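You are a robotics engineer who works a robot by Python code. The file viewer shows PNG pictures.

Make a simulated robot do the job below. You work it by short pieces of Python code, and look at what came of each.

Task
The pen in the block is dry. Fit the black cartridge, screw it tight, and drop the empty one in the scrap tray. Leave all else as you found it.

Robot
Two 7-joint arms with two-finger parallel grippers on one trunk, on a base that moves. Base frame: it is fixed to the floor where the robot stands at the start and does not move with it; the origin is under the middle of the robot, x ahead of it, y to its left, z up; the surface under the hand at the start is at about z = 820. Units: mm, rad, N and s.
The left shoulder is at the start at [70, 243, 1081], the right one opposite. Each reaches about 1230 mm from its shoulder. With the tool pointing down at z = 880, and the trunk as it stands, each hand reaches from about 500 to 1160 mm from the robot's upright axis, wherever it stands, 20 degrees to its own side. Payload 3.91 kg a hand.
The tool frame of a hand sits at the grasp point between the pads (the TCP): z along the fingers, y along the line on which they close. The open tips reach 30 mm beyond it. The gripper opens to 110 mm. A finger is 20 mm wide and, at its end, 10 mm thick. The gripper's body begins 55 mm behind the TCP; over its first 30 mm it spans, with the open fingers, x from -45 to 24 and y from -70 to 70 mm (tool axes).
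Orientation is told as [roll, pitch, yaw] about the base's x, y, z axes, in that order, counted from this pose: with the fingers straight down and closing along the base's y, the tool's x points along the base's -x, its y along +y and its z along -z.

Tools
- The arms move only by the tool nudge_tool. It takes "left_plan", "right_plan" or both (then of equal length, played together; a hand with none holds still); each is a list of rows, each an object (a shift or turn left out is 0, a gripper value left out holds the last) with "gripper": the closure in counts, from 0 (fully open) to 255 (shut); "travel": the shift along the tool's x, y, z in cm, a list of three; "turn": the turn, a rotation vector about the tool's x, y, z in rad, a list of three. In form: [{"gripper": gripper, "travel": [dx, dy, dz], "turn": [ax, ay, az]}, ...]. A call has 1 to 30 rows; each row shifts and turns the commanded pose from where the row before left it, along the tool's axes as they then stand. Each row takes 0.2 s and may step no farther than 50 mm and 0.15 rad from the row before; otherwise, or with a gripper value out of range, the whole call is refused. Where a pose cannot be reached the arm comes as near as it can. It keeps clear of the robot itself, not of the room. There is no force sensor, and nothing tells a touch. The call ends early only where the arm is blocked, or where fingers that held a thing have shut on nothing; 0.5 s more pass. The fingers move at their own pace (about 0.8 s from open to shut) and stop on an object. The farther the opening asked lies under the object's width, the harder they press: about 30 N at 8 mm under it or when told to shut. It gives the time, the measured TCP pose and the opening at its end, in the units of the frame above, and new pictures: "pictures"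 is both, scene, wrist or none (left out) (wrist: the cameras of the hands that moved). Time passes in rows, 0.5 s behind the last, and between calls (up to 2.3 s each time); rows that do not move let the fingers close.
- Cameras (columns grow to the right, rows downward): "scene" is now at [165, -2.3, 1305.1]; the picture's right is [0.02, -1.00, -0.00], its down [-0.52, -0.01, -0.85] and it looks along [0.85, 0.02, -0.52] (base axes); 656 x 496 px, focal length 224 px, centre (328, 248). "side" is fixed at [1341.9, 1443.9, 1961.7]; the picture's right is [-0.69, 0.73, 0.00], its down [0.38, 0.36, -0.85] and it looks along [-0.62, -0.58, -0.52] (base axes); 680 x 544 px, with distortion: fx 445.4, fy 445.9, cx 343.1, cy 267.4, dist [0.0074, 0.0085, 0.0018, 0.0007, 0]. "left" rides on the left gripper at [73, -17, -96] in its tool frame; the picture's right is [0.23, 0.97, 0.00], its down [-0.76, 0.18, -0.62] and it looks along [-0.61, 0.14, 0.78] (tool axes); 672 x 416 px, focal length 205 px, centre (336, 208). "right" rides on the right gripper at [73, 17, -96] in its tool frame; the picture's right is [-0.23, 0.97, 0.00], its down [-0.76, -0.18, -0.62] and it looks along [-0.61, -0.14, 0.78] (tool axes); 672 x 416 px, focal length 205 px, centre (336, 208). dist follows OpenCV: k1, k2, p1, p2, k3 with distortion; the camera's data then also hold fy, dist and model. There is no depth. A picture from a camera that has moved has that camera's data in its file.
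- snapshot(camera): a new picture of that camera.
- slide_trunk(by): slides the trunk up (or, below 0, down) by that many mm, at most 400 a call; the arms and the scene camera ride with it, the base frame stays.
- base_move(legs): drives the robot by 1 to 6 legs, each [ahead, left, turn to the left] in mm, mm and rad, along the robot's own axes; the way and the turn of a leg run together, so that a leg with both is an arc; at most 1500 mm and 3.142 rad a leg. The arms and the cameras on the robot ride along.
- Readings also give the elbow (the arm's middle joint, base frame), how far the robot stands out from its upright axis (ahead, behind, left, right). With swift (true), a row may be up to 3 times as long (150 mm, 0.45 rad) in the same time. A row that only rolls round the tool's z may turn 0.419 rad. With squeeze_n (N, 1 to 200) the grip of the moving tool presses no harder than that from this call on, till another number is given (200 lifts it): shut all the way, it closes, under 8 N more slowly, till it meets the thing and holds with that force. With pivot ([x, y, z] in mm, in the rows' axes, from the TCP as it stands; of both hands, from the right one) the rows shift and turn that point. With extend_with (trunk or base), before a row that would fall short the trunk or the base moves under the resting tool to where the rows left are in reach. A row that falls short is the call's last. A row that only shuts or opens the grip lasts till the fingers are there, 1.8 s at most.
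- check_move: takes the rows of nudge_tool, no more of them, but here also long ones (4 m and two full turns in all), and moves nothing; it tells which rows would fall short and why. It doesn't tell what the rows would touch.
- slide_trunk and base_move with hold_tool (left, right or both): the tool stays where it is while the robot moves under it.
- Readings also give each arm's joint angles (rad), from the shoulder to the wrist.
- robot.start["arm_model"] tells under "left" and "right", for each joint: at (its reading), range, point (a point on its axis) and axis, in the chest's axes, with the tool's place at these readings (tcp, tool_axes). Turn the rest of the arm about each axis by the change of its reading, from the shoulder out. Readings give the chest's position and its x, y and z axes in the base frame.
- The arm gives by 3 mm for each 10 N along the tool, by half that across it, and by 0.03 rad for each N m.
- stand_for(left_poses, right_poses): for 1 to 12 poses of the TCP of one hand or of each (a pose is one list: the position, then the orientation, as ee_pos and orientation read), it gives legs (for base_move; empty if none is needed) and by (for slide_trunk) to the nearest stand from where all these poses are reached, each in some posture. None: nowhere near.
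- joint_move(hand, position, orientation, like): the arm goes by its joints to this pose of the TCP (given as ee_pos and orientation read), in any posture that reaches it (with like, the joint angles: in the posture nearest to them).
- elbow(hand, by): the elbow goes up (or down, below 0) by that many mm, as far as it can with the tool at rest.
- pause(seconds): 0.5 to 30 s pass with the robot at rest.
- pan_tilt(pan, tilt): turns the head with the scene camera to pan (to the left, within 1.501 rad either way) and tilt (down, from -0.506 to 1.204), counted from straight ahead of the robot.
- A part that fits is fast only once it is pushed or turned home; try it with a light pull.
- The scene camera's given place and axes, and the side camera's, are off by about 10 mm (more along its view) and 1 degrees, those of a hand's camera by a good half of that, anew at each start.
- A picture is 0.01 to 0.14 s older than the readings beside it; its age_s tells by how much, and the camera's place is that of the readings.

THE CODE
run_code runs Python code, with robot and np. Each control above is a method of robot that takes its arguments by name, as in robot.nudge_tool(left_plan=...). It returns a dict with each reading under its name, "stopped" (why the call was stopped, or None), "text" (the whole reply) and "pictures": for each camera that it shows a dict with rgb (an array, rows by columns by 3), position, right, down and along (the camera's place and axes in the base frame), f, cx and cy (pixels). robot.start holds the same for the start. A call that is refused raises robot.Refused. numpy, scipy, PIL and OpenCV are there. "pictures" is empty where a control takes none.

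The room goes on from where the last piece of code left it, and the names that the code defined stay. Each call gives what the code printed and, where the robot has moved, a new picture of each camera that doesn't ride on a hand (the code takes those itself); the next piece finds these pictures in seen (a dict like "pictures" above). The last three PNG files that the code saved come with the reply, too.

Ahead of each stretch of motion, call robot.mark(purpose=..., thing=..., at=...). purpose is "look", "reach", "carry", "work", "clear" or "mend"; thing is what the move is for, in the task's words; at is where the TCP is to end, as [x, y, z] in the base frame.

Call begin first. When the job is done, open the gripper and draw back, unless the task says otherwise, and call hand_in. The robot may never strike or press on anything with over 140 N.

Request:
begin()

```text
The code runs in /workdir/runs/start0.
t: 0.0
left_ee_pos: [801.7, 34.3, 1073.0]
left_orientation: [0.001, 0.0, 0.0]
left_grip_width: 110.2
left_joint angles: [1.489, 0.428, -1.091, 1.62, 1.503, -2.014, 1.157]
left_elbow: [575.8, 440.1, 1056.6]
right_ee_pos: [669.3, -548.6, 1041.8]
right_orientation: [-0.001, 0.001, 0.001]
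right_grip_width: 109.9
right_joint angles: [-0.347, 2.061, 0.323, 1.866, 1.991, -1.377, 0.419]
right_elbow: [192.7, -710.6, 1317.3]
trunk travel left (down, up): [-526.0, 414.0]
robot x, y, heading: [5.6, -2.0, -0.004]
stands out: [862.0, 270.0, 528.0, 814.0]
chest position: [9.1, -3.8, 1080.1]
chest axes: [[1.0, 0.0, -0.0091], [0.0, 1.0, 0.0031], [0.0091, -0.0031, 1.0]]
head pan, tilt: [0.016, 0.538]
at 0 s; pictures: scene, side
```

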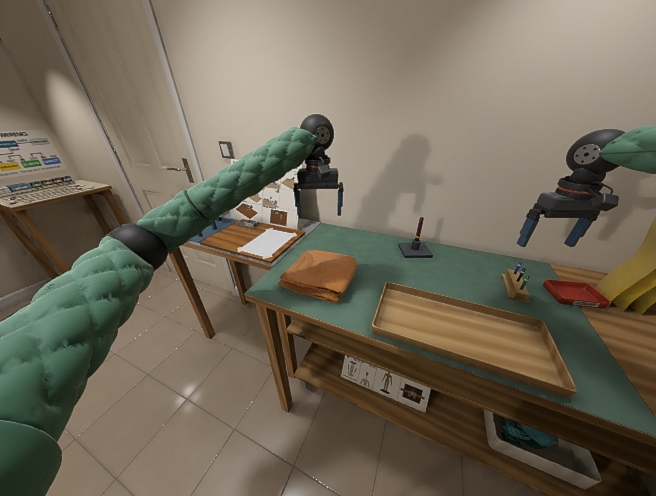

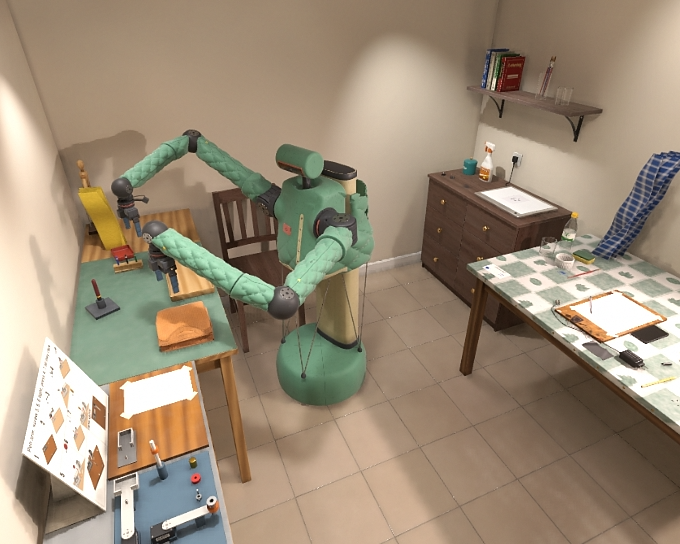

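```python
from PIL import Image
import json
print(robot.start.keys())
print({k:v for k,v in robot.start.items() if k not in ('pictures','text')})
def crop(p, box, s, name):
    im=Image.fromarray(p['rgb'] if isinstance(p,dict) else p).crop(box)
    im=im.resize((int(im.width*s),int(im.height*s)),Image.BICUBIC); im.save(name); return im
P={}
for c in ['scene','side','left','right']:
    r=robot.snapshot(camera=c); P[c]=r['pictures'][c]
    print(c,{k:v for k,v in P[c].items() if k!='rgb'})
crop(P['scene'],(380,200,640,330),5,'a.png')
crop(P['left'],(0,0,672,416),2,'b.png')
crop(P['right'],(0,0,672,416),2,'c.png')
```

```text
dict_keys(['stopped', 'text', 't', 'left_ee_pos', 'left_orientation', 'left_grip_width', 'left_joint angles', 'left_elbow', 'right_ee_pos', 'right_orientation', 'right_grip_width', 'right_joint angles', 'right_elbow', 'trunk travel left (down, up)', 'robot x, y, heading', 'stands out', 'chest position', 'chest axes', 'head pan, tilt', 'pictures', 'arm_model'])
{'stopped': None, 't': 0.0, 'left_ee_pos': [801.7, 34.3, 1073.0], 'left_orientation': [0.001, 0.0, 0.0], 'left_grip_width': 110.2, 'left_joint angles': [1.489, 0.428, -1.091, 1.62, 1.503, -2.014, 1.157], 'left_elbow': [575.8, 440.1, 1056.6], 'right_ee_pos': [669.3, -548.6, 1041.8], 'right_orientation': [-0.001, 0.001, 0.001], 'right_grip_width': 109.9, 'right_joint angles': [-0.347, 2.061, 0.323, 1.866, 1.991, -1.377, 0.419], 'right_elbow': [192.7, -710.6, 1317.3], 'trunk travel left (down, up)': [-526.0, 414.0], 'robot x, y, heading': [5.6, -2.0, -0.004], 'stands out': [862.0, 270.0, 528.0, 814.0], 'chest position': [9.1, -3.8, 1080.1], 'chest axes': [[1.0, 0.0, -0.0091], [0.0, 1.0, 0.0031], [0.0091, -0.0031, 1.0]], 'head pan, tilt': [0.016, 0.538], 'arm_model': {'left': {'at': [1.48859, 0.42795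, -1.09031, 1.61949, 1.5036, -2.01428, 1.15646], 'range': [[-1.15192, 2.96706], [-0.40143, 2.56563], [-2.56563, 2.56563], [0.03491, 2.51327], [-2.86234, 2.86234], [-2.00713, 2.00713], [-3.00197, 3.00197]], 'point': [[60.1, 159.2, 0.8], [60.2, 245.8, 0.5], [207.4, 313.1, -10.4], [565.8, 440.2, -19.9], [657.0, 322.4, 48.6], [777.9, 42.4, 197.7], [778.9, 42.2, 142.7]], 'axis': [[0.0, -1.0, 0.0031], [0.073, 0.0031, 0.9973], [-0.9074, -0.4147, 0.0677], [0.1265, -0.4232, -0.8971], [-0.3561, 0.8247, -0.4393], [-0.9152, -0.4027, -0.014], [-0.0174, 0.0047, 0.9998]], 'slides': [False, False, False, False, False, False, False], 'tcp': [781.2, 41.5, 7.7], 'tool_axes': [[-0.9998, -0.0001, -0.0174], [0.0, 1.0, -0.0047], [0.0174, -0.0047, -0.9998]]}, 'right': {'at': [-0.3475, 2.06088, 0.32254, 1.86541, 1.9909, -1.37672, 0.4194], 'range': [[-1.15192, 2.96706], [-0.40143, 2.56563], [-2.56563, 2.56563], [0.03491, 2.51327], [-2.86234, 2.86234], [-2.00713, 2.00713], [-3.00197, 3.00197]], 'point': [[60.1, -152.5, 1.8], [60.1, -239.2, 2.0], [85.5, -382.1, 74.5], [181.3, -710.0, 241.8], [341.2, -676.1, 228.5], [646.5, -540.8, 167.7], [647.5, -541.1, 112.7]], 'axis': [[0.0, -1.0, 0.0031], [-0.9433, 0.001, 0.3319], [0.1562, -0.8809, 0.4468], [-0.0213, 0.4492, 0.8932], [0.8996, 0.3984, -0.179], [0.407, -0.9133, 0.0124], [0.0179, -0.0056, -0.9998]], 'slides': [False, False, False, False, False, False, False], 'tcp': [649.9, -541.9, -22.2], 'tool_axes': [[-0.9998, 0.0001, -0.0179], [0.0002, 1.0, -0.0056], [0.0179, -0.0056, -0.9998]]}}}
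scene {'position': array([ 165. ,   -2.3, 1305.1]), 'right': array([ 0.0161, -0.9999, -0.0032]), 'down': array([-0.5193, -0.0056, -0.8546]), 'along': array([ 0.8544,  0.0154, -0.5193]), 'f': 223.5, 'cx': 328.0, 'cy': 248.0, 'age_s': 0.053}
side {'position': array([1341.9, 1443.9, 1961.7]), 'right': array([-0.6854,  0.7282,  0.    ]), 'down': array([ 0.3797,  0.3574, -0.8533]), 'along': array([-0.6213, -0.5848, -0.5215]), 'f': 445.4, 'cx': 343.1, 'cy': 267.4, 'fy': 445.9, 'dist': array([0.0074, 0.0085, 0.0018, 0.0007, 0.    ]), 'model': 'radial', 'age_s': 0.034}
left {'position': array([ 728.4,   18.2, 1168.6]), 'right': array([-0.2271,  0.9738,  0.0027]), 'down': array([0.7617, 0.1758, 0.6236]), 'along': array([ 0.6068,  0.1437, -0.7818]), 'f': 204.7, 'cx': 336.0, 'cy': 208.0, 'age_s': 0.031}
right {'position': array([ 596.5, -532.6, 1138.5]), 'right': array([ 2.276e-01,  9.737e-01, -3.000e-04]), 'down': array([ 0.7611, -0.1777,  0.6238]), 'along': array([ 0.6073, -0.1423, -0.7815]), 'f': 204.7, 'cx': 336.0, 'cy': 208.0, 'age_s': 0.027}
at 0 s; pictures: a.png, b.png, c.png
```

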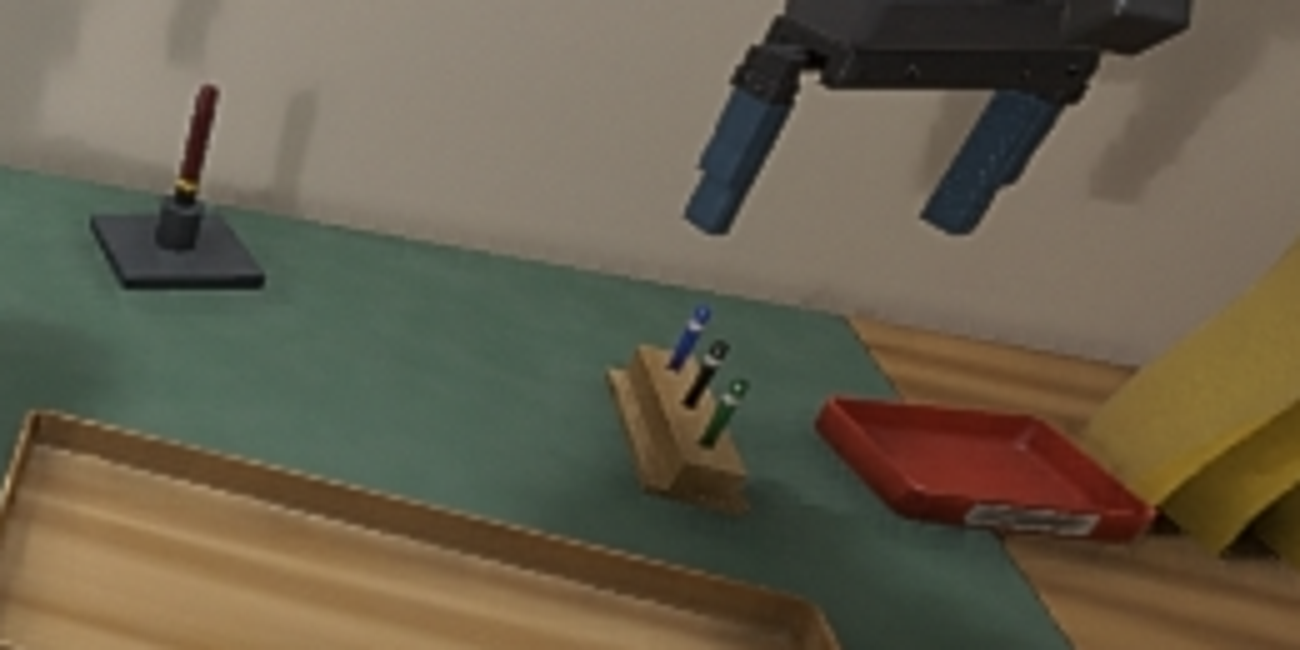

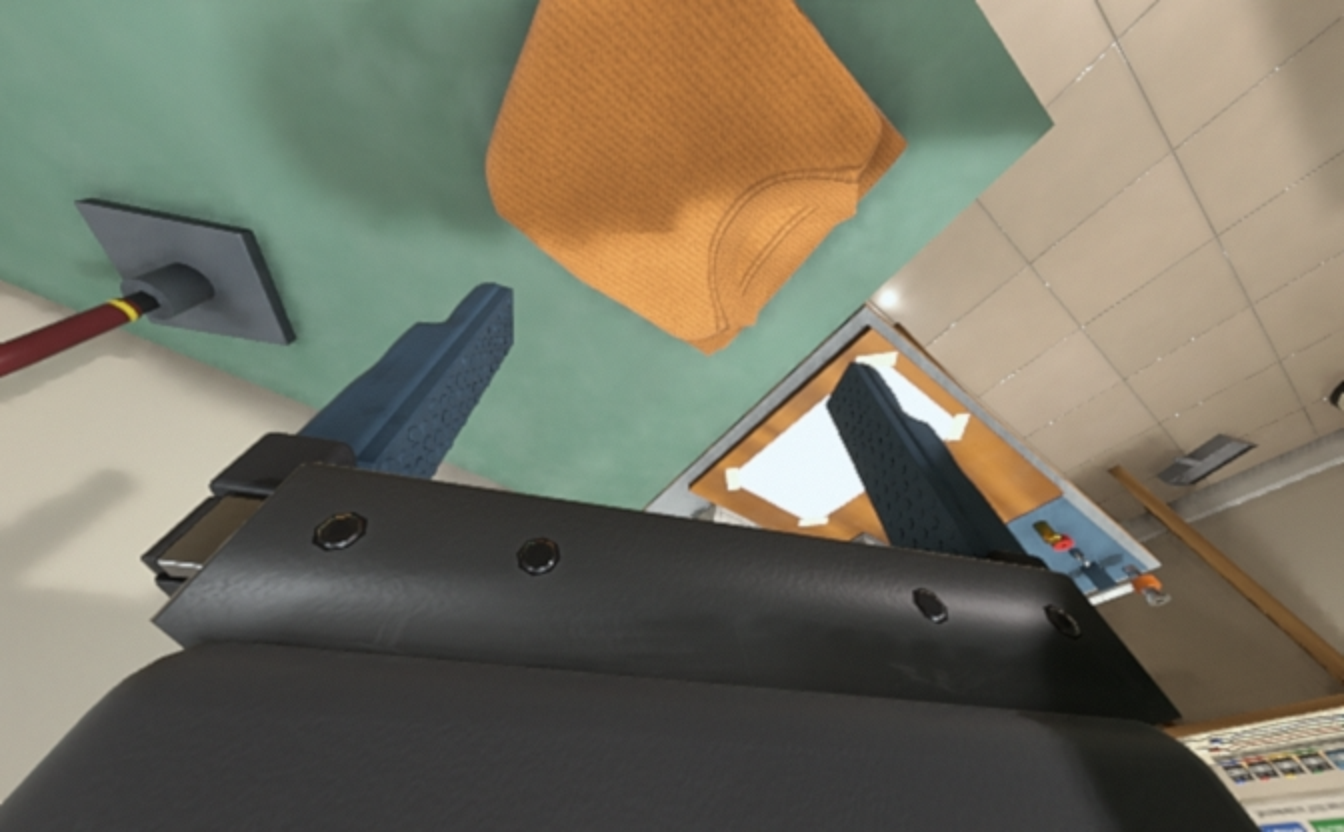

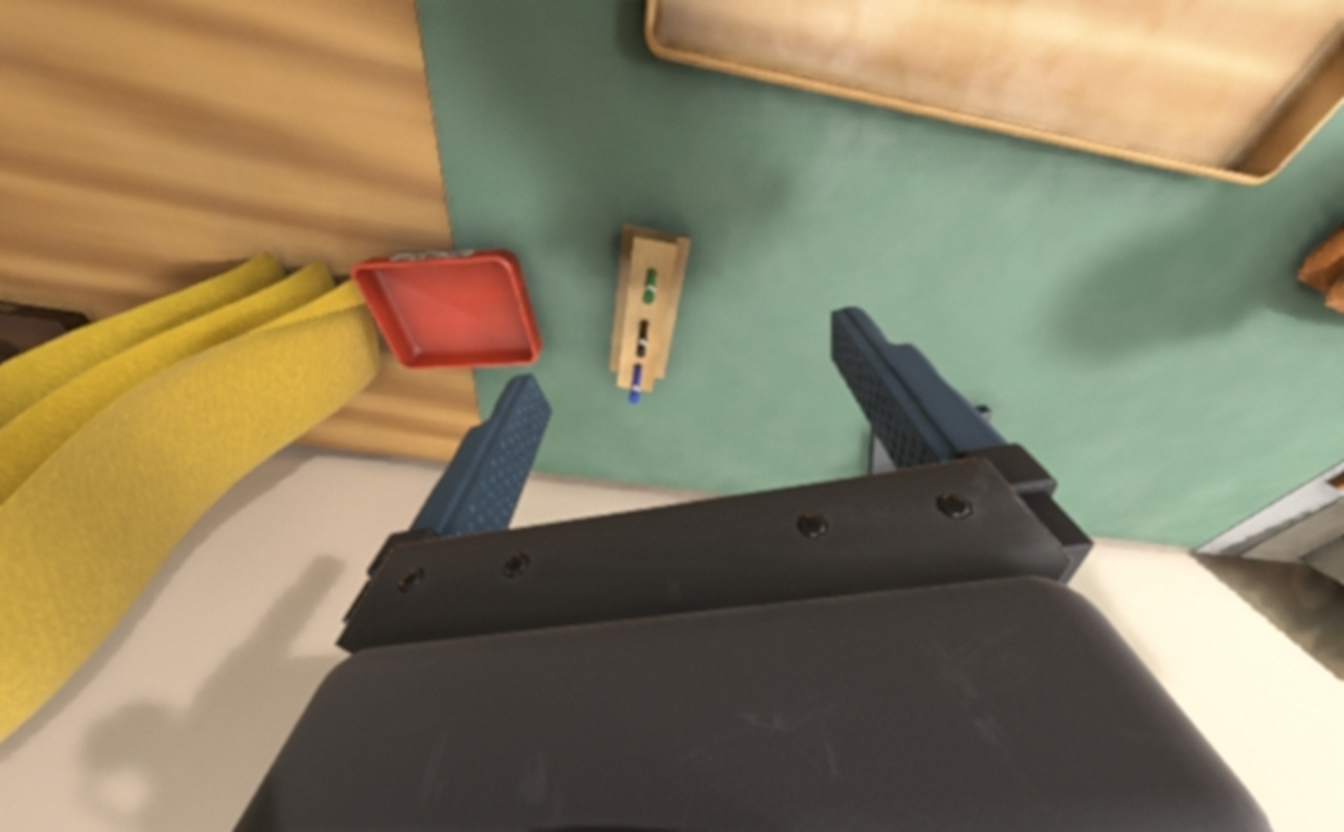

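```python
import cv2
def ray(p,u,v):
    if 'dist' in p:
        K=np.array([[p['f'],0,p['cx']],[0,p['fy'],p['cy']],[0,0,1]])
        x,y=cv2.undistortPoints(np.array([[[u,v]]],float),K,np.array(p['dist']))[0,0]
    else:
        x=(u-p['cx'])/p['f']; y=(v-p['cy'])/p['f']
    d=np.array(p['along'])+x*np.array(p['right'])+y*np.array(p['down'])
    return np.array(p['position'],float), d/np.linalg.norm(d)
def onz(p,u,v,z):
    o,d=ray(p,u,v); return o+d*(z-o[2])/d[2]
def tri(obs):
    A=np.zeros((3,3));b=np.zeros(3)
    rs=[ray(*o) for o in obs]
    for o,d in rs:
        M=np.eye(3)-np.outer(d,d);A+=M;b+=M@o
    X=np.linalg.solve(A,b)
    return X,[round(float(np.linalg.norm(np.cross(X-o,d))),1) for o,d in rs]
def proj(p,X):
    d=np.array(X,float)-p['position']
    z=d@p['along']
    return np.array([p['cx']+p['f']*(d@p['right'])/z, p['cy']+p.get('fy',p['f'])*(d@p['down'])/z])
from PIL import ImageDraw
def gcrop(p,box,s,name,step=10,pts=None):
    im=Image.fromarray(p['rgb'] if isinstance(p,dict) else p).crop(box)
    im=im.resize((int(im.width*s),int(im.height*s)),Image.BICUBIC)
    d=ImageDraw.Draw(im)
    for u in range((box[0]//step+1)*step,box[2],step):
        x=(u-box[0])*s; d.line([(x,0),(x,8)],fill=(255,255,0)); d.text((x+2,8),str(u),fill=(255,255,0))
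    for v in range((box[1]//step+1)*step,box[3],step):
        y=(v-box[1])*s; d.line([(0,y),(8,y)],fill=(255,255,0)); d.text((10,y-5),str(v),fill=(255,255,0))
    if pts is not None:
        for (u,v) in pts:
            x=(u-box[0])*s;y=(v-box[1])*s
            d.ellipse([x-2,y-2,x+2,y+2],fill=(0,255,255))
    if name: im.save(name)
    return im
def avg(c,n=6):
    ps=[robot.snapshot(camera=c)['pictures'][c] for i in range(n)]
    p=dict(ps[-1]); p['rgb']=np.mean([q['rgb'].astype(float) for q in ps],0).round().astype(np.uint8); return p
gcrop(P['scene'],(390,208,446,264),16,'a.png',5)
gcrop(P['left'],(0,80,170,200),7,'b.png')
gcrop(P['side'],(70,230,180,330),9,'c.png')
```

```text
at 0 s; pictures: a.png, b.png, c.png
```

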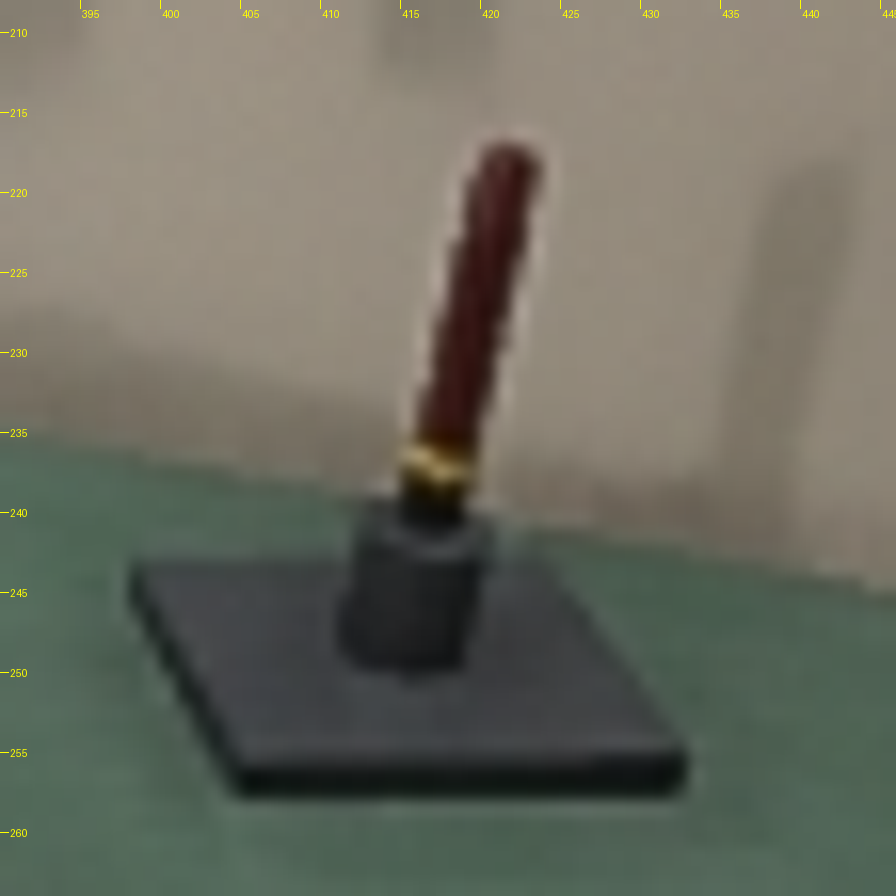

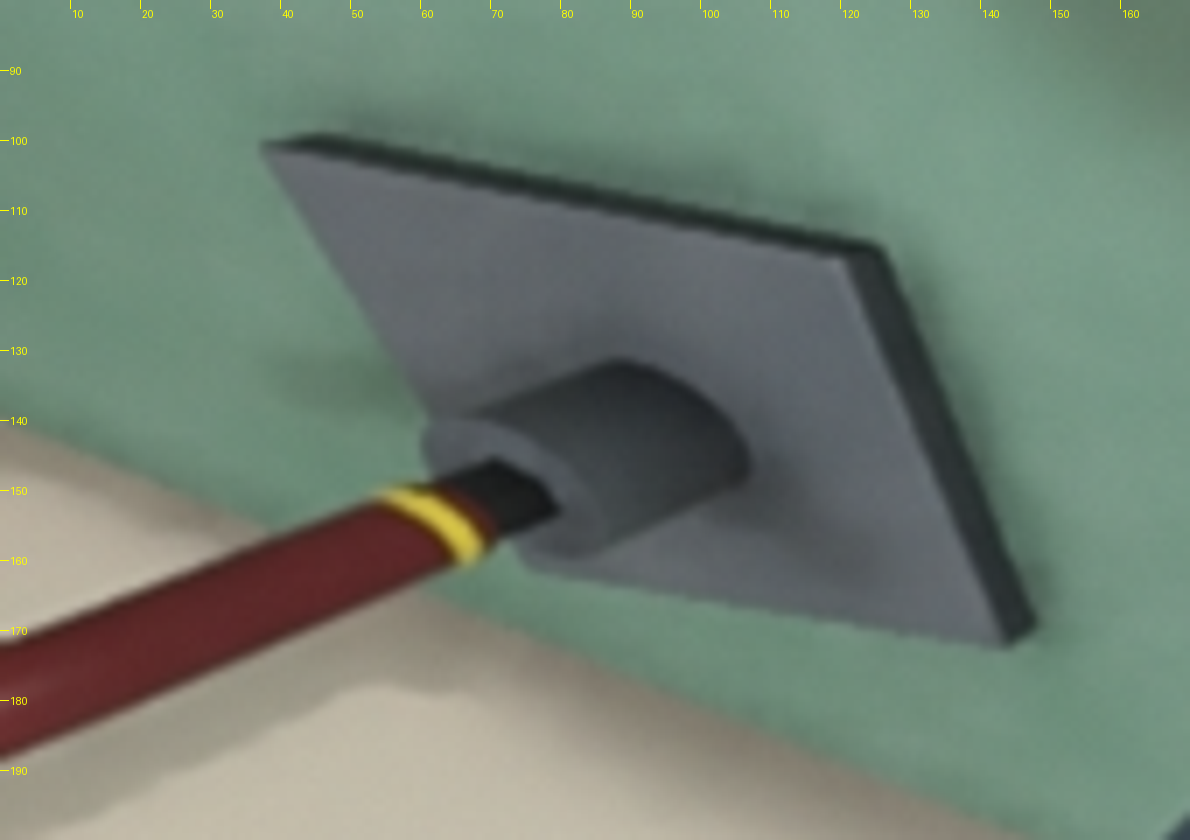

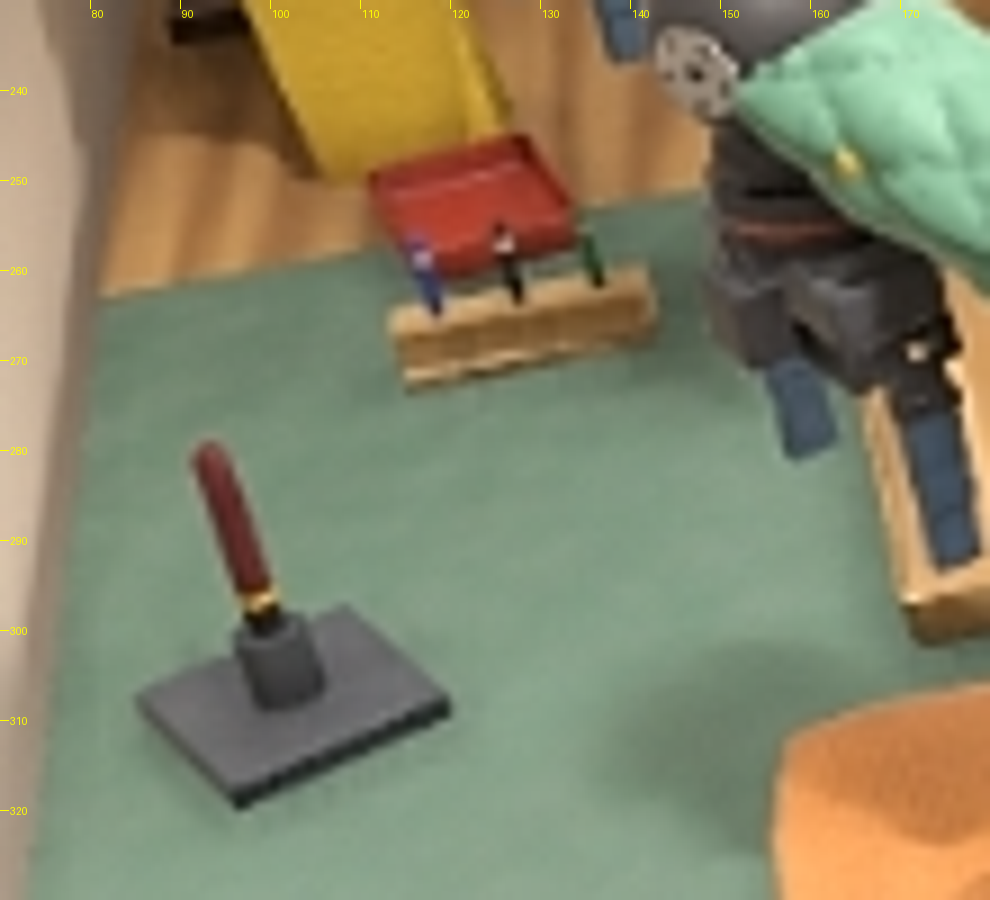

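```python
S,D,L,Rr=P['scene'],P['side'],P['left'],P['right']
print('ring',tri([(S,417.3,237),(L,61.5,154.5),(D,98.8,296.5)]), tri([(S,417.3,237),(L,61.5,154.5)]))
print('top',tri([(S,421.8,217.5),(D,93,279.5)]))
# plate top corners
cs={'near-left':[(S,404.5,255.5),(L,120.5,117),(D,120,308)],
'near-right':[(S,433,254.7),(L,37,100.7),(D,108.3,297.2)],
'far-left':[(S,398.3,243.2),(L,143.5,172.5),(D,96.5,318)],
'far-right':[(S,424.3,243.2),(L,75,161),(D,85,307.5)]}
for k,o in cs.items():
    print(k,tri(o), [onz(*q,828).round(1) for q in o])
gcrop(P['scene'],(495,252,545,308),16,'a.png',5)
gcrop(P['right'],(290,105,360,210),9,'b.png')
gcrop(P['scene'],(535,270,620,315),14,'c.png')
```

```text
ring (array([ 932.76652993, -333.62206615,  892.89720245]), [2.1, 2.7, 1.8]) (array([ 938.12817668, -337.41915494,  888.46465001]), [0.8, 0.8])
top (array([ 930.47010468, -334.61285898,  975.22196209]), [2.1, 2.1])
near-left (array([ 884.22694933, -280.43873758,  836.9637939 ]), [1.0, 2.3, 2.0]) [array([ 897.1, -286.5,  828. ]), array([ 891.1, -289.6,  828. ]), array([ 879.3, -292. ,  828. ])]
near-right (array([ 886.11677017, -388.19434706,  839.96262289]), [1.2, 2.1, 1.2]) [array([ 904. , -399.2,  828. ]), array([ 893.5, -401.5,  828. ]), array([ 879.9, -408.4,  828. ])]
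far-left (array([ 979.68353081, -279.8937697 ,  837.43105987]), [2.5, 3.7, 1.9]) [array([ 992.5, -286.5,  828. ]), array([ 991.1, -288.1,  828. ]), array([ 974.8, -294.1,  828. ])]
far-right (array([ 983.22142243, -389.85598289,  836.0878239 ]), [2.3, 3.3, 1.7]) [array([ 993.7, -396.8,  828. ]), array([ 993.1, -399.4,  828. ]), array([ 978.8, -403.9,  828. ])]
at 0 s; pictures: a.png, b.png, c.png
```

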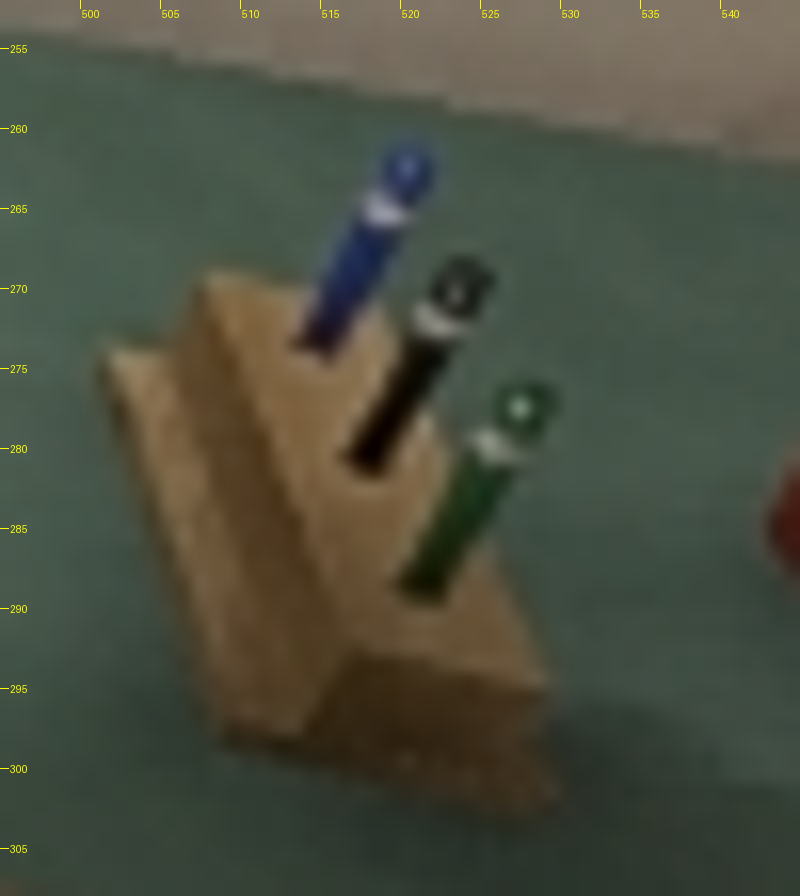

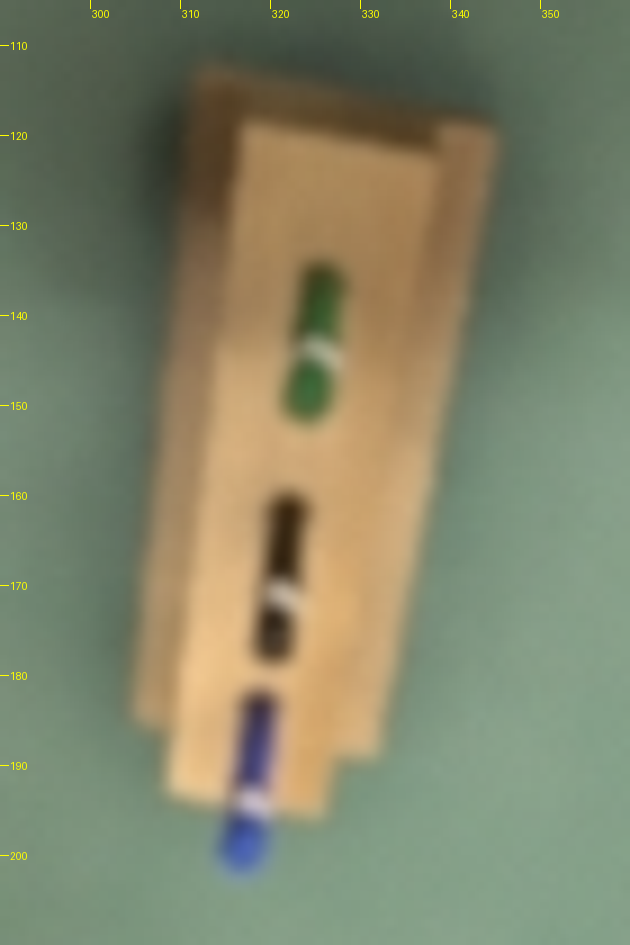

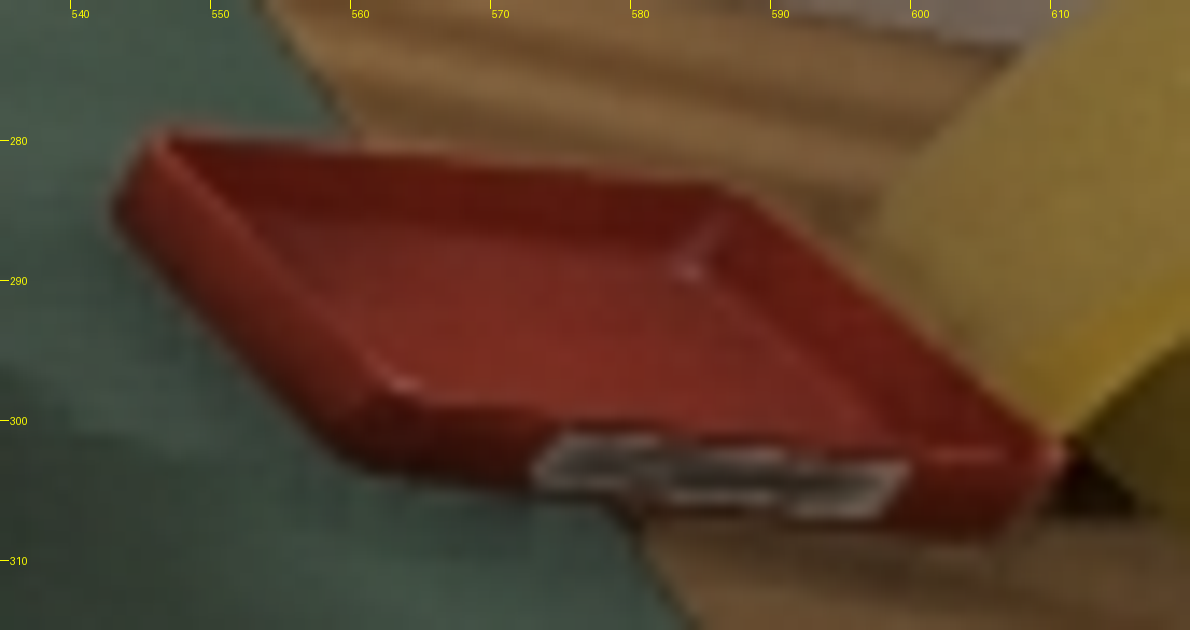

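```python
for k,o in {'black top':[(S,523.8,269.3),(Rr,320.2,177),(D,125.3,255)],
'black base':[(S,517.7,281),(Rr,322.2,161.5),(D,127.5,263)],
'blue top':[(S,520.7,262),(Rr,316.8,199.5),(D,116,256.5)],
'blue base':[(S,514.7,273.5),(Rr,319,183.5),(D,118.5,264.5)],
'green top':[(S,527.8,277),(Rr,324,149.5),(D,135,255.5)],
'green base':[(S,521.3,288.8),(Rr,326,136),(D,136.5,261.5)],
'tray far-left':[(S,546,279.5),(Rr,269,180)],
'tray near-left':[(S,563.5,298),(Rr,256,127),(D,134,254)],
'tray near-right':[(S,611,302),(Rr,176,133),(D,128,245)],
'tray far-right':[(S,587,283.5),(Rr,203,183),(D,111,249)],
'wood tray far-right':[(S,543,321),(Rr,325,26)],
'wood tray far-left':[(S,387,283),(Rr,632,91)],
}.items():
    X,e=tri(o); print(k,X.round(1),e, tri(o[:2])[0].round(1))
for uv in [(320,223),(550,263),(246,294),(655,431),(373,327),(575,392)]:
    print(uv,onz(S,*uv,826).round(0))
```

```text
black top [ 714.7 -579.7  904.5] [3.8, 8.1, 5.3] [ 725.3 -587.   895.1]
black base [ 714.9 -580.4  859.4] [3.7, 7.9, 5.1] [ 724.1 -586.7  850.4]
blue top [ 749.9 -594.8  905.7] [3.0, 5.8, 3.5] [ 758.7 -600.8  898.5]
blue base [ 750.2 -595.1  861.1] [3.5, 6.8, 4.0] [ 759.5 -601.4  852.6]
green top [ 681.  -565.7  897.3] [2.1, 10.1, 10.4] [ 689.3 -572.3  894. ]
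green base [ 679.3 -565.5  858.4] [3.2, 8.9, 6.5] [ 687.8 -571.4  850.3]
tray far-left [ 735.2 -681.4  849. ] [5.3, 5.3] [ 735.2 -681.4  849. ]
tray near-left [ 648.2 -658.8  852.3] [5.1, 8.6, 4.9] [ 653.8 -665.1  846.6]
tray near-right [ 629.3 -767.5  856.1] [5.6, 9.2, 5.6] [ 636.6 -780.5  846.8]
tray far-right [ 707.8 -778.5  858.6] [5.7, 7.9, 2.7] [ 718.4 -794.4  845.7]
wood tray far-right [ 573.5 -544.7  842.8] [6.4, 6.4] [ 573.5 -544.7  842.8]
wood tray far-left [ 723.7 -179.3  840.3] [4.3, 4.3] [ 723.7 -179.3  840.3]
(320, 223) [1196.   56.  826.]
(550, 263) [ 855. -811.  826.]
(246, 294) [677. 261. 826.]
(655, 431) [ 342. -571.  826.]
(373, 327) [ 558. -112.  826.]
(575, 392) [ 405. -490.  826.]
at 0 s; pictures: none, as the robot has not moved
```

```python
gcrop(P['scene'],(130,90,380,350),4.5,'a.png',10)
gcrop(P['side'],(0,100,300,400),4,'b.png',20)
gcrop(P['scene'],(490,110,656,260),7,'c.png',10)
```

```text
at 0 s; pictures: a.png, b.png, c.png
```

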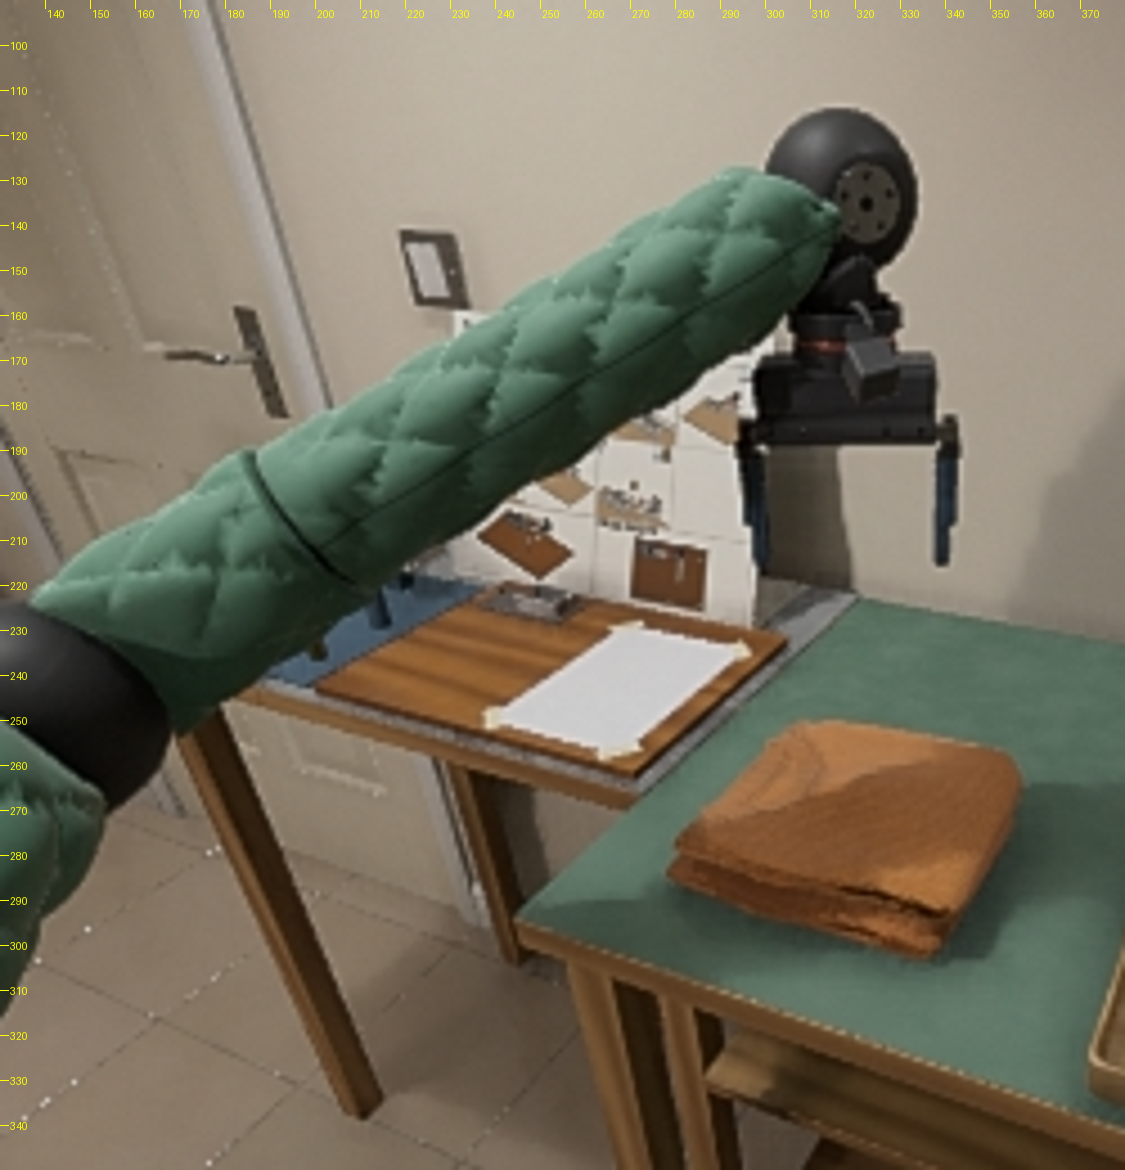

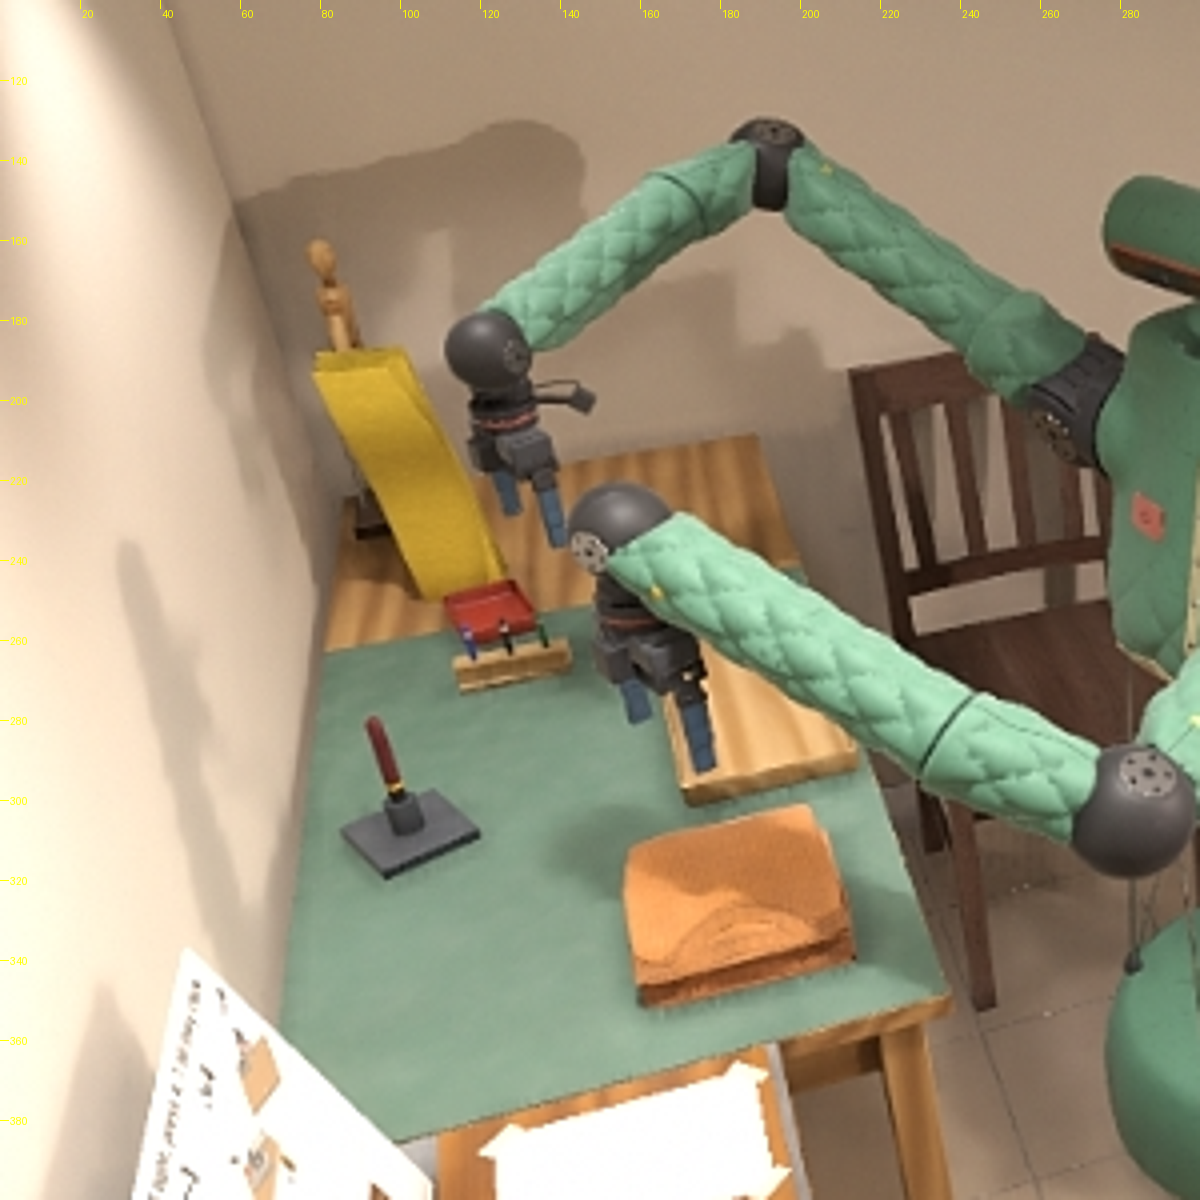

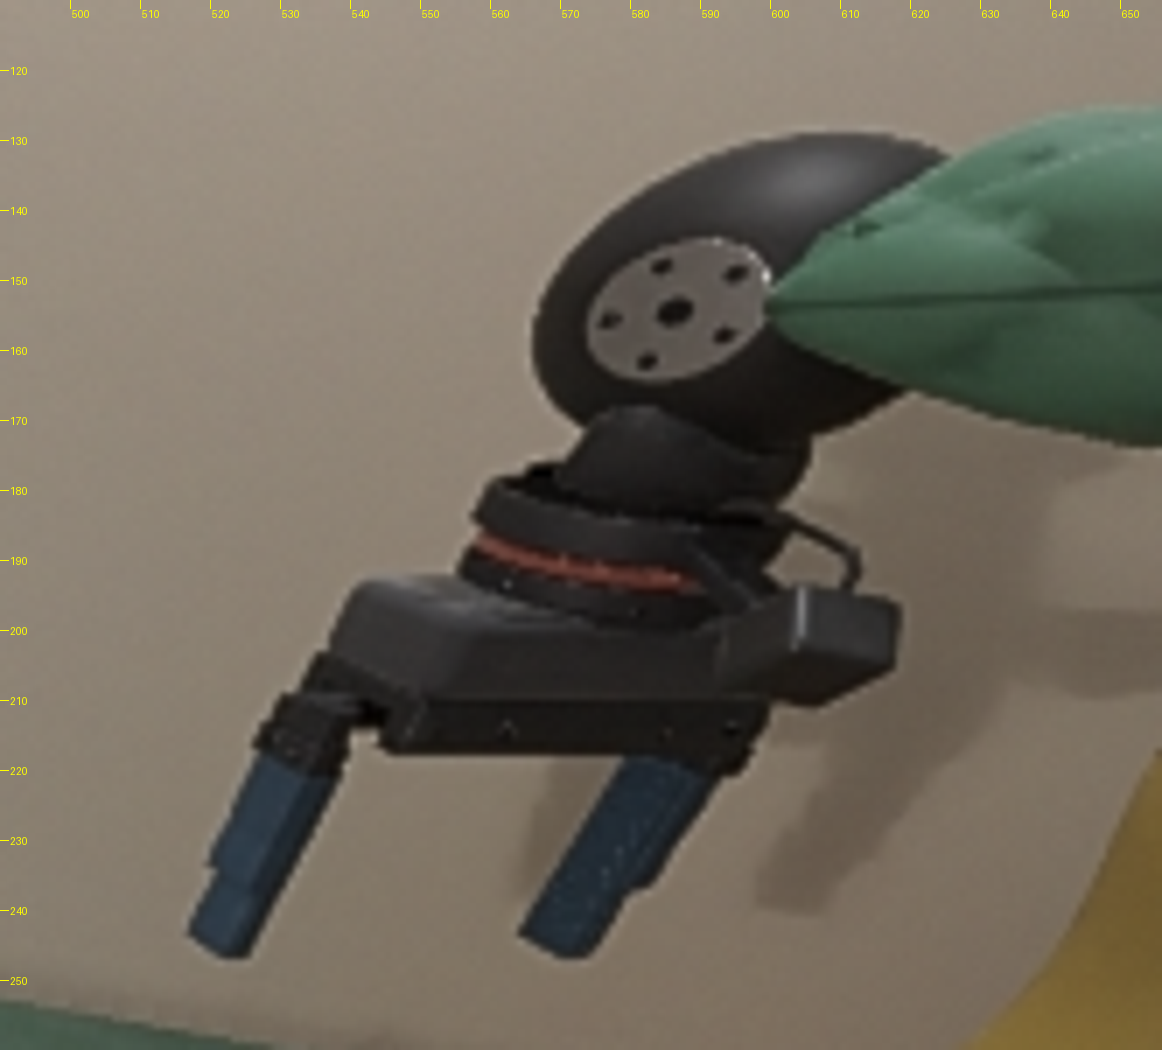

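```python
n=np.array([np.cos(-.383),np.sin(-.383),0])
X,e=tri([(S,441,218.5),(D,31.5,235.5),(L,63,238)]); print('shadow',X,e,X@n)
for uv in [(233,296),(190,278),(175,271),(250,301)]:
    X=onz(S,*uv,0);print('floor',X.round(),X@n)
X=onz(D,81,263,828);print('back edge',X,X@n); X=onz(D,69.5,358,828);print('back edge',X,X@n)
print('pen',np.array([934,-335,0])@n)
X,e=tri([(S,618,197),(D,148.8,199)]);print('cam corner',X,e,X-np.array(robot.start['right_ee_pos']))
X,e=tri([(S,604.5,194),(D,147,197)]);print('cam corner',X,e,X-np.array(robot.start['right_ee_pos']))
# fingertips
for h,o in [('right',[(S,521,245),(D,139.5,236)]),('right',[(S,570,245),(D,128,228)]),('left',[(S,299,216.5),(D,176.5,292)]),('left',[(S,339.3,215.3),(D,160,280)])]:
    X,e=tri(o);print(h,X-np.array(robot.start[h+'_ee_pos']),e)
print('chair leg',onz(D,246,351,0),onz(D,234,312,0))
print('yellow top',tri([(D,79,192),(Rr,0,370)]))
from scipy.spatial.transform import Rotation as Rot
R0=np.diag([-1.,1,-1])
def o2R(o): return Rot.from_euler('xyz',o).as_matrix()@R0
def R2o(R): return Rot.from_matrix(R@R0.T).as_euler('xyz')
AM=robot.start['arm_model']
def fk(h,q,st):
    m=AM[h]; R=np.eye(3); t=np.zeros(3); pts=[]
    for i in range(7):
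        a=np.array(m['axis'][i]);a/=np.linalg.norm(a);p=np.array(m['point'][i])
        pts.append(R@p+t)
        Ri=Rot.from_rotvec(a*(q[i]-m['at'][i])).as_matrix()
        t=t+R@(p-Ri@p);R=R@Ri
    C=np.array(st['chest axes']).T; c=np.array(st['chest position'])
    return C@(R@np.array(m['tcp'])+t)+c, C@R@np.array(m['tool_axes']).T, [C@p+c for p in pts]
print(fk('left',robot.start['left_joint angles'],robot.start)[:2])
print(robot.stand_for(left_poses=[[935,-336,960,0,0,0],[935,-336,1050,0,0,0]],right_poses=[[935,-336,940,0,0,0],[935,-336,1000,0,0,0],[720,-583,910,0,0,-.38],[685,-725,920,0,0,-.38]]))
```

```text
shadow [1037.21490081 -430.11524404 1014.21056543] [84.5, 163.4, 109.9] 1122.8024193319452
floor [1534.  815.    0.] 1118.698681983985
floor [1765. 1303.    0.] 1150.0751303824243
floor [1869. 1506.    0.] 1170.6400124240974
floor [1479.  655.    0.] 1126.8746163379926
back edge [ 848.97586702 -803.43107477  828.        ] 1087.7116512084854
back edge [1136.90957703 -122.77633546  828.        ] 1100.4199643605348
pen 991.5206535075615
cam corner [ 563.40411955 -513.27477489 1168.91770563] [5.0, 5.0] [-105.89588045   35.32522511  127.11770563]
cam corner [ 573.59580627 -501.94421129 1177.46191569] [2.0, 2.0] [-95.70419373  46.65578871 135.66191569]
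right [-11.62175586  68.4529861  -22.82727561] [1.4, 1.4]
right [-12.31477346 -51.41750327 -22.33869316] [0.7, 0.7]
left [-17.28809638  58.78460467 -31.73194815] [3.3, 3.3]
left [-14.20677523 -60.41587678 -30.2411401 ] [1.5, 1.5]
chair leg [ 187.2802503  -504.42362435    0.        ] [-1.80642781e+00 -9.08169770e+02  2.27373675e-13]
yellow top (array([ 741.71872145, -885.30348295, 1114.40722661]), [30.7, 30.7])
(array([ 790.29727979,   37.56739768, 1080.80335722]), array([[-9.99949960e-01, -3.79020769e-04,  9.24799052e-03],
       [-3.77814132e-04,  1.00001533e+00, -9.52703413e-04],
       [-9.24801957e-03, -9.55134157e-04, -9.99965434e-01]]))
{'stopped': None, 'text': 'legs: [[225.0, -75.0, 0.0]]\nby: 0.0', 'legs': [[225.0, -75.0, 0.0]], 'by': 0.0, 'pictures': {}}
at 0 s; pictures: scene, side
```

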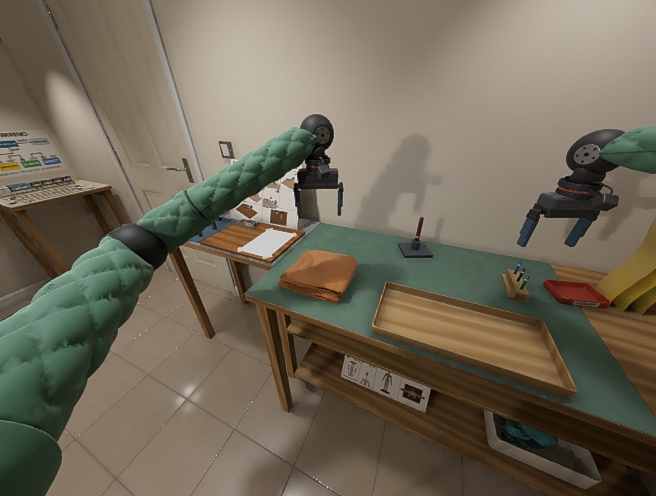

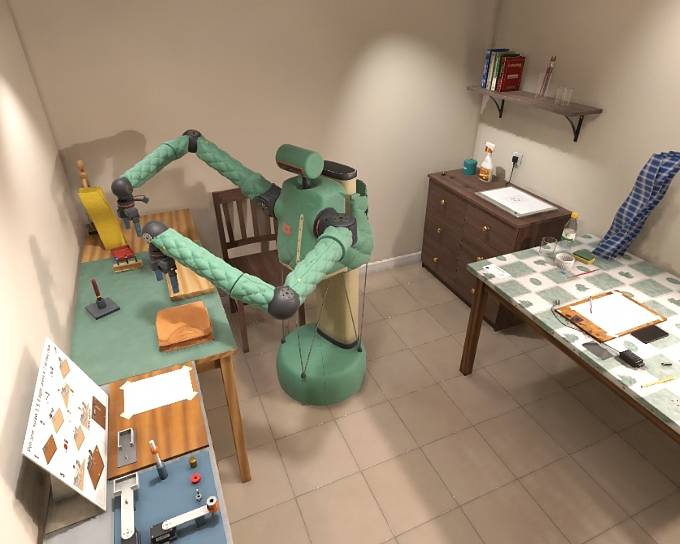

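```python
robot.mark(purpose="reach",thing="pen",at=[885,-290,1073])
r=robot.base_move(legs=[[125,0,-0.38]],hold_tool='right')
print(r['text']); st=r
P1={c:robot.snapshot(camera=c)['pictures'][c] for c in ['scene','side','left','right']}
gcrop(P1['left'],(0,0,672,416),2,'a.png',50)
gcrop(P1['right'],(0,0,672,416),2,'b.png',50)
```

```text
t: 3.8
left_ee_pos: [878.2, -293.9, 1072.8]
left_orientation: [0.0, 0.001, -0.387]
left_grip_width: 110.2
left_joint angles: [1.491, 0.426, -1.091, 1.621, 1.504, -2.018, 1.161]
left_elbow: [820.1, 162.7, 1057.4]
right_ee_pos: [666.2, -551.8, 1041.3]
right_orientation: [-0.004, 0.003, -0.011]
right_grip_width: 109.9
right_joint angles: [-0.607, 2.402, 0.618, 1.962, 2.135, -1.194, 0.405]
right_elbow: [207.0, -695.8, 1402.8]
trunk travel left (down, up): [-526.0, 414.0]
robot x, y, heading: [121.6, -26.9, -0.383]
stands out: [861.0, 270.0, 529.0, 693.0]
chest position: [132.3, -28.8, 1079.8]
chest axes: [[0.9262, -0.3769, -0.0096], [0.3769, 0.9262, 0.0014], [0.0084, -0.0049, 1.0]]
head pan, tilt: [0.016, 0.538]
at 4 s; pictures: scene, side, a.png, b.png
```

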